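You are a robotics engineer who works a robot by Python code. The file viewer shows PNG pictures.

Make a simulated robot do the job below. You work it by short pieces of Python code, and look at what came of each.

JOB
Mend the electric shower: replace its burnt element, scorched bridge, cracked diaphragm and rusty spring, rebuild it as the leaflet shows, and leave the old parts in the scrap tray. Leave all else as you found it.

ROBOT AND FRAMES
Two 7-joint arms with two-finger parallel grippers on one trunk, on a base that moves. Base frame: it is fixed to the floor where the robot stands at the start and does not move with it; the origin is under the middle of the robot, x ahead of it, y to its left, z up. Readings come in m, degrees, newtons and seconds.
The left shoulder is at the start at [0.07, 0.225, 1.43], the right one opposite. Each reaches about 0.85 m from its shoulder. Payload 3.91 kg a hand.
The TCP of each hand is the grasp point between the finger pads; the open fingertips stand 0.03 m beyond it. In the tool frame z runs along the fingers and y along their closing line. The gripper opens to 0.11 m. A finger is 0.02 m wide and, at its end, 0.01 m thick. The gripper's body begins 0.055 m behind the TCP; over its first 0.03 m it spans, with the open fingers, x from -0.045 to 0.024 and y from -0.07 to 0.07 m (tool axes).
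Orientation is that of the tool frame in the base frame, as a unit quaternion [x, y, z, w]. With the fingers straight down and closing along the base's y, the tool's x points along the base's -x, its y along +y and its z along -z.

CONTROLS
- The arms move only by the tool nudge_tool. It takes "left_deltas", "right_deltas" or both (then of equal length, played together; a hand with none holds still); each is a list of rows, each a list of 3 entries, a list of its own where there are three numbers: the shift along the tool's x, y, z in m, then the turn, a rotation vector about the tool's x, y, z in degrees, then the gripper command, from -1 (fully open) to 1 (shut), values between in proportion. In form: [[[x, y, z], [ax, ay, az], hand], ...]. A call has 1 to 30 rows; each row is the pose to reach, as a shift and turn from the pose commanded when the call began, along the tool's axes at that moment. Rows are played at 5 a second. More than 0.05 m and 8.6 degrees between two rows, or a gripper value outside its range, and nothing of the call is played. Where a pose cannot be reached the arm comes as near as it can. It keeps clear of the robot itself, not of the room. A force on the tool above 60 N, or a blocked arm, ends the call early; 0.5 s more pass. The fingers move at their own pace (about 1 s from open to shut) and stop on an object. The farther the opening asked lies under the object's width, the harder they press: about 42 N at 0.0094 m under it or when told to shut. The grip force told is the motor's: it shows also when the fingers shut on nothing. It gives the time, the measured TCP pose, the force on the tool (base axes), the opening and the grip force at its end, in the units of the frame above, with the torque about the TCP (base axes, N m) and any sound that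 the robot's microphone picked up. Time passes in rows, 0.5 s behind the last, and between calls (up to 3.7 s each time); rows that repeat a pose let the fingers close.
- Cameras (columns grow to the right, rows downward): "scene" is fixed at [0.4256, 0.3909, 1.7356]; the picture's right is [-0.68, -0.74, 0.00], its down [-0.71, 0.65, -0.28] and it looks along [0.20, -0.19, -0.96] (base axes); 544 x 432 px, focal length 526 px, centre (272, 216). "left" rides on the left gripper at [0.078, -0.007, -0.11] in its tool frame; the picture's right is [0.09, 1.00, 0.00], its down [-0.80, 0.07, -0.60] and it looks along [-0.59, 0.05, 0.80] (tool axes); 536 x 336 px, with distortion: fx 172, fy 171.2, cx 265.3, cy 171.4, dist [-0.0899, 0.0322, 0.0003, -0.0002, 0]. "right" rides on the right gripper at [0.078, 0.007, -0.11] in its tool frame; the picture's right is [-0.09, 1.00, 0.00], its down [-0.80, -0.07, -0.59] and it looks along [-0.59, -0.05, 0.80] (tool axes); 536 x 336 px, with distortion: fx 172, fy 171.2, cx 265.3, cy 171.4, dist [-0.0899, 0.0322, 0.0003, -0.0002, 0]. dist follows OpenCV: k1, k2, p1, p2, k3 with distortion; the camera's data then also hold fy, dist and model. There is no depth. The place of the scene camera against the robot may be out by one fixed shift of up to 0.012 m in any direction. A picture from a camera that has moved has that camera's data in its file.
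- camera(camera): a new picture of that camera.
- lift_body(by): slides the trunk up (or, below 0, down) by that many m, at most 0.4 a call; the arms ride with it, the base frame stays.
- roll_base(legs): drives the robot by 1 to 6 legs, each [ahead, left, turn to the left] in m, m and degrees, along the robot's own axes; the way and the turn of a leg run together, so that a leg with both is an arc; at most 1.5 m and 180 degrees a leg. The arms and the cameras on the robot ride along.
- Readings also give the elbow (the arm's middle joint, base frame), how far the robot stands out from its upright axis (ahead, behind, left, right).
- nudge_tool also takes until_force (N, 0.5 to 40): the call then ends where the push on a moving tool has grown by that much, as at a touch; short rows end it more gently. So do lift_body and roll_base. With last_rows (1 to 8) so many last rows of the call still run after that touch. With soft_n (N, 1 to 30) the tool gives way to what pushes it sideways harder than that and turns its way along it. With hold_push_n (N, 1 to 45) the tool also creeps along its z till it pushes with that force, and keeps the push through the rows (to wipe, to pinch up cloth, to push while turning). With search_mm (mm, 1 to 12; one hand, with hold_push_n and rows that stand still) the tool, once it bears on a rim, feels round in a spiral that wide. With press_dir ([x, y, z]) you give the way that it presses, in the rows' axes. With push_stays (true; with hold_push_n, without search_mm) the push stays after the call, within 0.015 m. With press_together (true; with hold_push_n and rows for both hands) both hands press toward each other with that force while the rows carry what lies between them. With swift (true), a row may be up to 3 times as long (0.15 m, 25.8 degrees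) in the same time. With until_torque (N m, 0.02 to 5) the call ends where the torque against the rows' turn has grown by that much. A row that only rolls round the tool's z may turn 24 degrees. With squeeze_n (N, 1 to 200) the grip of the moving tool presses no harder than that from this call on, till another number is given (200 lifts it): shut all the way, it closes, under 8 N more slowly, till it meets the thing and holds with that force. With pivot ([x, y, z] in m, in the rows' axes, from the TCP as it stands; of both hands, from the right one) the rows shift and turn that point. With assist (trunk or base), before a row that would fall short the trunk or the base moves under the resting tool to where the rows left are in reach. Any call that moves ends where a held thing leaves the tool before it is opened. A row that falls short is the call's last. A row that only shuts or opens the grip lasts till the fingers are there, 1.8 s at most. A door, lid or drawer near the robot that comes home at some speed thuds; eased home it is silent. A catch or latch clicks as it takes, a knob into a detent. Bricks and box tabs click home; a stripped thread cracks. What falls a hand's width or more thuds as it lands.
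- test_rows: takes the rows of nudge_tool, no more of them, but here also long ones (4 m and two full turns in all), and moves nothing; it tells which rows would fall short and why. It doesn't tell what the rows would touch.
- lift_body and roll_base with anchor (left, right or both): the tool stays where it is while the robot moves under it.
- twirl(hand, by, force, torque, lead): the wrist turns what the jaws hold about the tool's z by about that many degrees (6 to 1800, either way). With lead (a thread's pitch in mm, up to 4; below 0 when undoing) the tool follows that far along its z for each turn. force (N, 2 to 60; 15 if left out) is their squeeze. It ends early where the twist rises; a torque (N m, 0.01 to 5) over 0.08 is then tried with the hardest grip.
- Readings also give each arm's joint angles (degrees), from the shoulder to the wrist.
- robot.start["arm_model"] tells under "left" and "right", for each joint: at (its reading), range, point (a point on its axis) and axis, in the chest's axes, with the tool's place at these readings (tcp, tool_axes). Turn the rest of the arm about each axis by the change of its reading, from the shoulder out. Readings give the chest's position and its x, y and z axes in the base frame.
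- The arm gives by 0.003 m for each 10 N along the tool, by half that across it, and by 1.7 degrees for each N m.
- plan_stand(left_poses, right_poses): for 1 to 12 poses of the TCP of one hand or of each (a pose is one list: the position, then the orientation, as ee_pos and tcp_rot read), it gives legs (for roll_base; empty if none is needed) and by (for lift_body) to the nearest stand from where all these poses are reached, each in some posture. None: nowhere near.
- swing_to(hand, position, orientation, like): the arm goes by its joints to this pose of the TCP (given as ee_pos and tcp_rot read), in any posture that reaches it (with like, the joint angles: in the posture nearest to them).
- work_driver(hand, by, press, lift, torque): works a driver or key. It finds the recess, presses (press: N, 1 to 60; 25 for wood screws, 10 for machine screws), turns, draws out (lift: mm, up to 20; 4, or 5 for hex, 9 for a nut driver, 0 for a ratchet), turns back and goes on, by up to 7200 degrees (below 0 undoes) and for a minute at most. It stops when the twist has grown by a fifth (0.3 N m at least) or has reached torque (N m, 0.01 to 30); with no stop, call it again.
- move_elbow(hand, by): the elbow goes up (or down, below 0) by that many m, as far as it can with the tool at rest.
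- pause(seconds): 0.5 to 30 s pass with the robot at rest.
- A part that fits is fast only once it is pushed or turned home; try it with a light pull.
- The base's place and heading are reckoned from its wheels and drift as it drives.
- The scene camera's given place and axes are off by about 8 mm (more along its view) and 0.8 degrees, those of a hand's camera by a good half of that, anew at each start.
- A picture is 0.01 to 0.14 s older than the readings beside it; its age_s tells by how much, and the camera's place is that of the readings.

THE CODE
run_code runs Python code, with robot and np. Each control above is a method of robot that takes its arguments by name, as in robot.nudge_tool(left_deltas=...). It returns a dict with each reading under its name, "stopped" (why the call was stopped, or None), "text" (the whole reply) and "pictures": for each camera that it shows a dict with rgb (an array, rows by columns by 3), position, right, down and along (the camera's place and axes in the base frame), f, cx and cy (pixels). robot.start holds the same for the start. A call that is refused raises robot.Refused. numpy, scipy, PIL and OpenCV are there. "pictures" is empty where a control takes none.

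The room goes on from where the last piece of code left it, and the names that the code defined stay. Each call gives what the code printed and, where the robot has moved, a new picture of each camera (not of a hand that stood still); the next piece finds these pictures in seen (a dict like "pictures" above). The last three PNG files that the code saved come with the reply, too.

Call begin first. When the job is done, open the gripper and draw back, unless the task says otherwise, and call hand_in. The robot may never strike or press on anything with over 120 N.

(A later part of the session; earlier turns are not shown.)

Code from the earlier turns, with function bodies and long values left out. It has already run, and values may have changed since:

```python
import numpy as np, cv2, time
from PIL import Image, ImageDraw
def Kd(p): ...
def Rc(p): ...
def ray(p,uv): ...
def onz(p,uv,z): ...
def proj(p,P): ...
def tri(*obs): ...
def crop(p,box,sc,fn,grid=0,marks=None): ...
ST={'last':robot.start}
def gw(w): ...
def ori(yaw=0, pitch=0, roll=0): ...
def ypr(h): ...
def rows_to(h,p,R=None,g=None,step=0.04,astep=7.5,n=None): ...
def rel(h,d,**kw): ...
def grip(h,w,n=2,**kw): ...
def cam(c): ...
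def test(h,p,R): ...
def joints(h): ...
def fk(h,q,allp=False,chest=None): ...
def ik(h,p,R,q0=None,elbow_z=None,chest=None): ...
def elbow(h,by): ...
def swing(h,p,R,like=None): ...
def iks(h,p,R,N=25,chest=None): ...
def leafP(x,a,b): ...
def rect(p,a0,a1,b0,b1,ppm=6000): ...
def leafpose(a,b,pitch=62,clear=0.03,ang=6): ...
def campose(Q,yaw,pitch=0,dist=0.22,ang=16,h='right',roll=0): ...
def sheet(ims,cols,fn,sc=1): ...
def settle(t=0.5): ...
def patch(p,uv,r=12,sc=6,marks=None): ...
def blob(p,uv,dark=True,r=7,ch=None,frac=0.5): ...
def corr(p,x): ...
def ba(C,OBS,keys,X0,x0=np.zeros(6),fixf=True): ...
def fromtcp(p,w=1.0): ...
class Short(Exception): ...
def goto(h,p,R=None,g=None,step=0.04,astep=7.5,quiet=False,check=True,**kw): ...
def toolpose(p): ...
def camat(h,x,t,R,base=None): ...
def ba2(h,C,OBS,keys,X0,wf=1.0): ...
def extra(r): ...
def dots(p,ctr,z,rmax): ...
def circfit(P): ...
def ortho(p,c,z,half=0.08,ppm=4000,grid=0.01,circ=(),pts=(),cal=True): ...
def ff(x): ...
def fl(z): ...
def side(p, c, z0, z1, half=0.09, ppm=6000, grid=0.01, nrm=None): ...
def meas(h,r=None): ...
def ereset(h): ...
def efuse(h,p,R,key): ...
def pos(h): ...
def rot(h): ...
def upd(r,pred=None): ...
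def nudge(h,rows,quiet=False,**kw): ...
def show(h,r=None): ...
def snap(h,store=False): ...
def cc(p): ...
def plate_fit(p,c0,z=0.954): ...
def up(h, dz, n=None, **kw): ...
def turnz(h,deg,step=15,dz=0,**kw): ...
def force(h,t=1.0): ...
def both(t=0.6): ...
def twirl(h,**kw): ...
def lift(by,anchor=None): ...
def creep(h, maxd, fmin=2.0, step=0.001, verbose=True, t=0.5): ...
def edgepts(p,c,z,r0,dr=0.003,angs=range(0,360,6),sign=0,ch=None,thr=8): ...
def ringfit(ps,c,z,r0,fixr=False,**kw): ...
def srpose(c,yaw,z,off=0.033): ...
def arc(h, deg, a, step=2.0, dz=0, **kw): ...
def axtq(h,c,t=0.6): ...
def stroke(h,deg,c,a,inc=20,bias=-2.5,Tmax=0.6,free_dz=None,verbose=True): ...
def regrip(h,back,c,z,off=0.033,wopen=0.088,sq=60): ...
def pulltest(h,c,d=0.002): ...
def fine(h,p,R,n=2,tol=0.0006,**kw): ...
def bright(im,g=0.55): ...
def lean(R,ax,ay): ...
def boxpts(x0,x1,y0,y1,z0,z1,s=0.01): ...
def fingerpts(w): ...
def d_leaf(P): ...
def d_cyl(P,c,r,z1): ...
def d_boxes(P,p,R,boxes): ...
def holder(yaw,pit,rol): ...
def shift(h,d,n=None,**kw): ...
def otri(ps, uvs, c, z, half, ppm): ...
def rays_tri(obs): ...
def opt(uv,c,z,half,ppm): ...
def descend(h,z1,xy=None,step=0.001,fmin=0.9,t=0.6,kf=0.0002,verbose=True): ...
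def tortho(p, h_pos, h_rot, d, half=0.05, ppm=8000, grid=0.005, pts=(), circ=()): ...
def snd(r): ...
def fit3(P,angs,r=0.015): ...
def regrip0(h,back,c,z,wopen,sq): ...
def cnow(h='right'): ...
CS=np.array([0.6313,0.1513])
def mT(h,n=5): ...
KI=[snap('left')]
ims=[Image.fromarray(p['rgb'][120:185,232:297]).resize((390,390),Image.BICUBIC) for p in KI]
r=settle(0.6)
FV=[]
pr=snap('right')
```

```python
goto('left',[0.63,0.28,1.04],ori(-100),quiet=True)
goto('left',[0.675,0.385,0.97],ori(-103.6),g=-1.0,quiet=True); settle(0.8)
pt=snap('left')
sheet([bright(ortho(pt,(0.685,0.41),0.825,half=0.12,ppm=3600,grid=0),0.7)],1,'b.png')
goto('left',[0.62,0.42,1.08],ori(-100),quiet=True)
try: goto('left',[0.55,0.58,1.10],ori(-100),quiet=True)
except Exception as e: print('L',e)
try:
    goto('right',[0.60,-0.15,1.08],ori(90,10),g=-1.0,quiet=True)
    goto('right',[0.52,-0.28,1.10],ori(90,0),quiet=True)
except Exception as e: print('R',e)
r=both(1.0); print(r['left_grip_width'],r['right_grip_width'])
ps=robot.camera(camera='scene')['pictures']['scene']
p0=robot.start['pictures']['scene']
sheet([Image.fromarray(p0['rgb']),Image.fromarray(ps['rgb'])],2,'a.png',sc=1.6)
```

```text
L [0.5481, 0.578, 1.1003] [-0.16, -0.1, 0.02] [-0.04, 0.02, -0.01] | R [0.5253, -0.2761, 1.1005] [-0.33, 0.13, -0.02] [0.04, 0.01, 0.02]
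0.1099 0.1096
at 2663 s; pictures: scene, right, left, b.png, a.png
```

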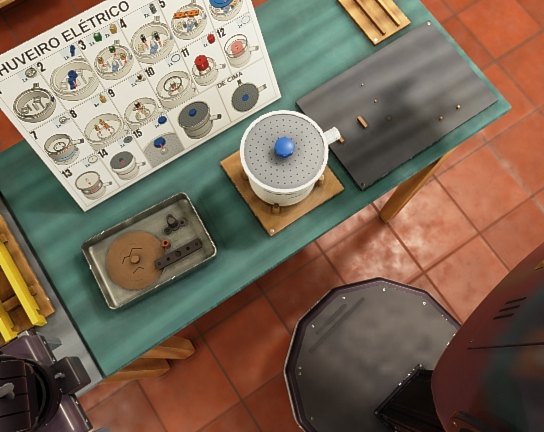

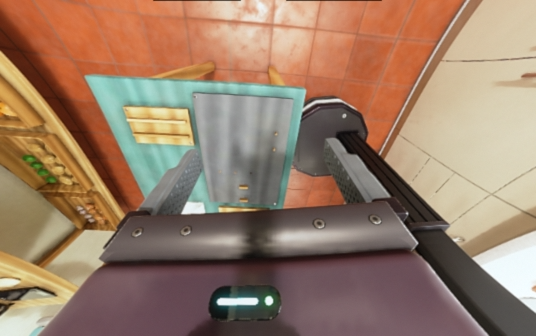

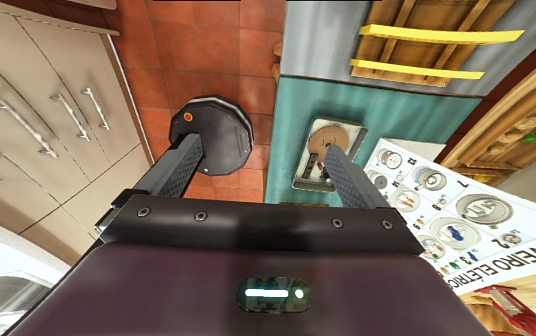

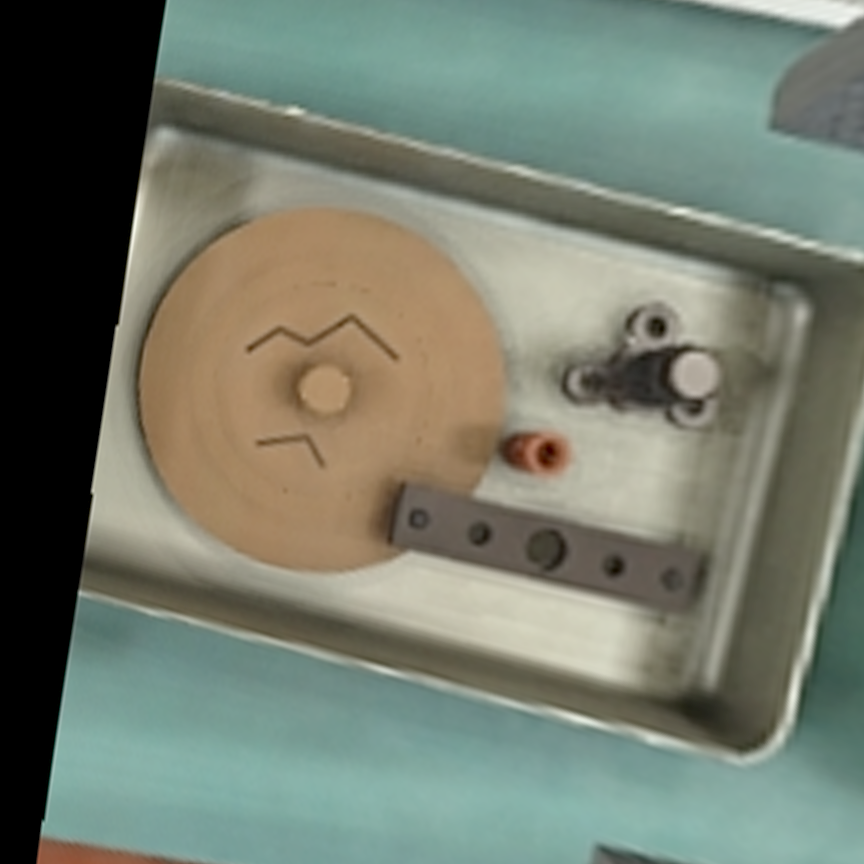

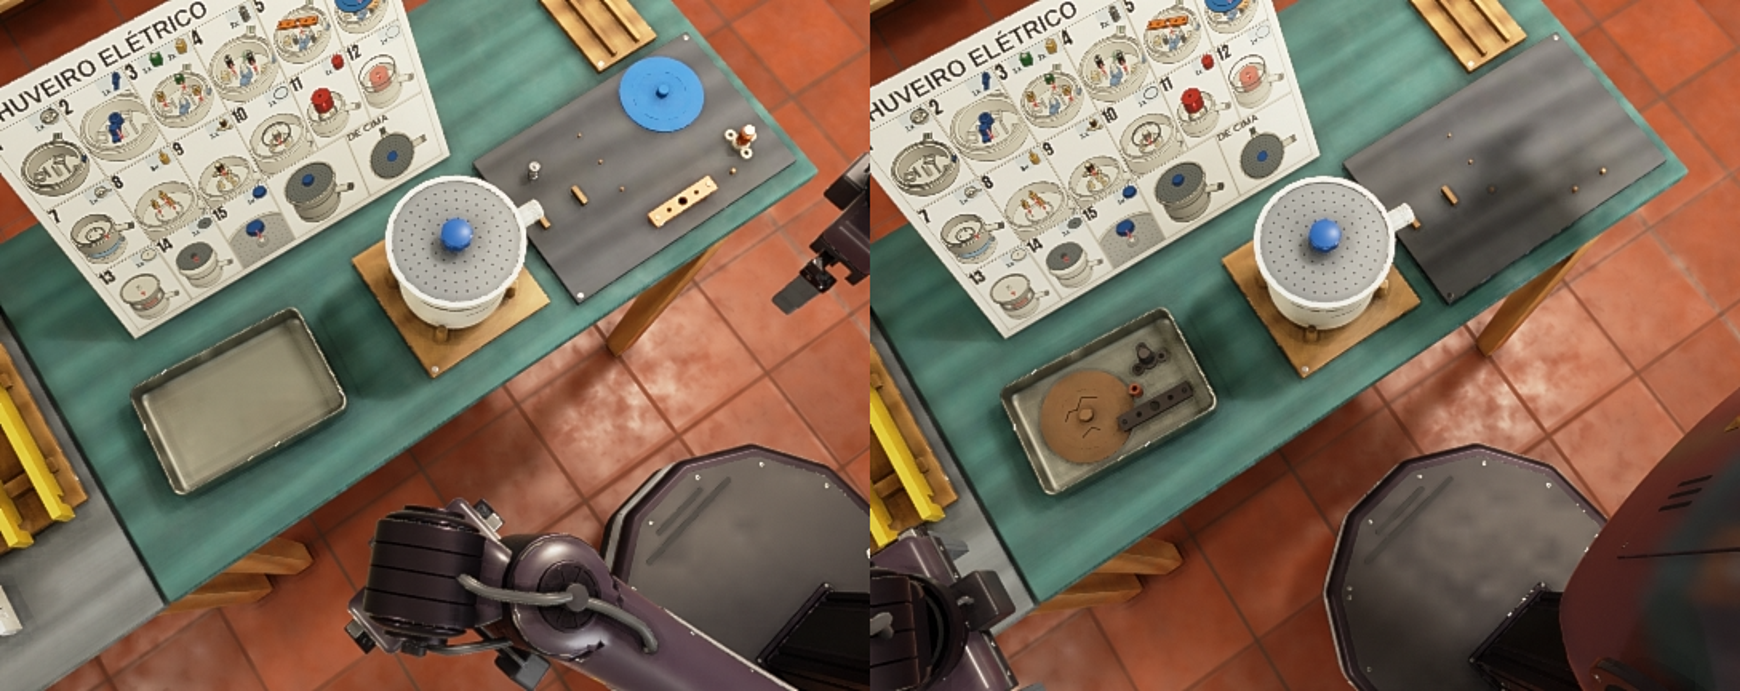

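Request:
hand_in()

```text
Handed in.
```

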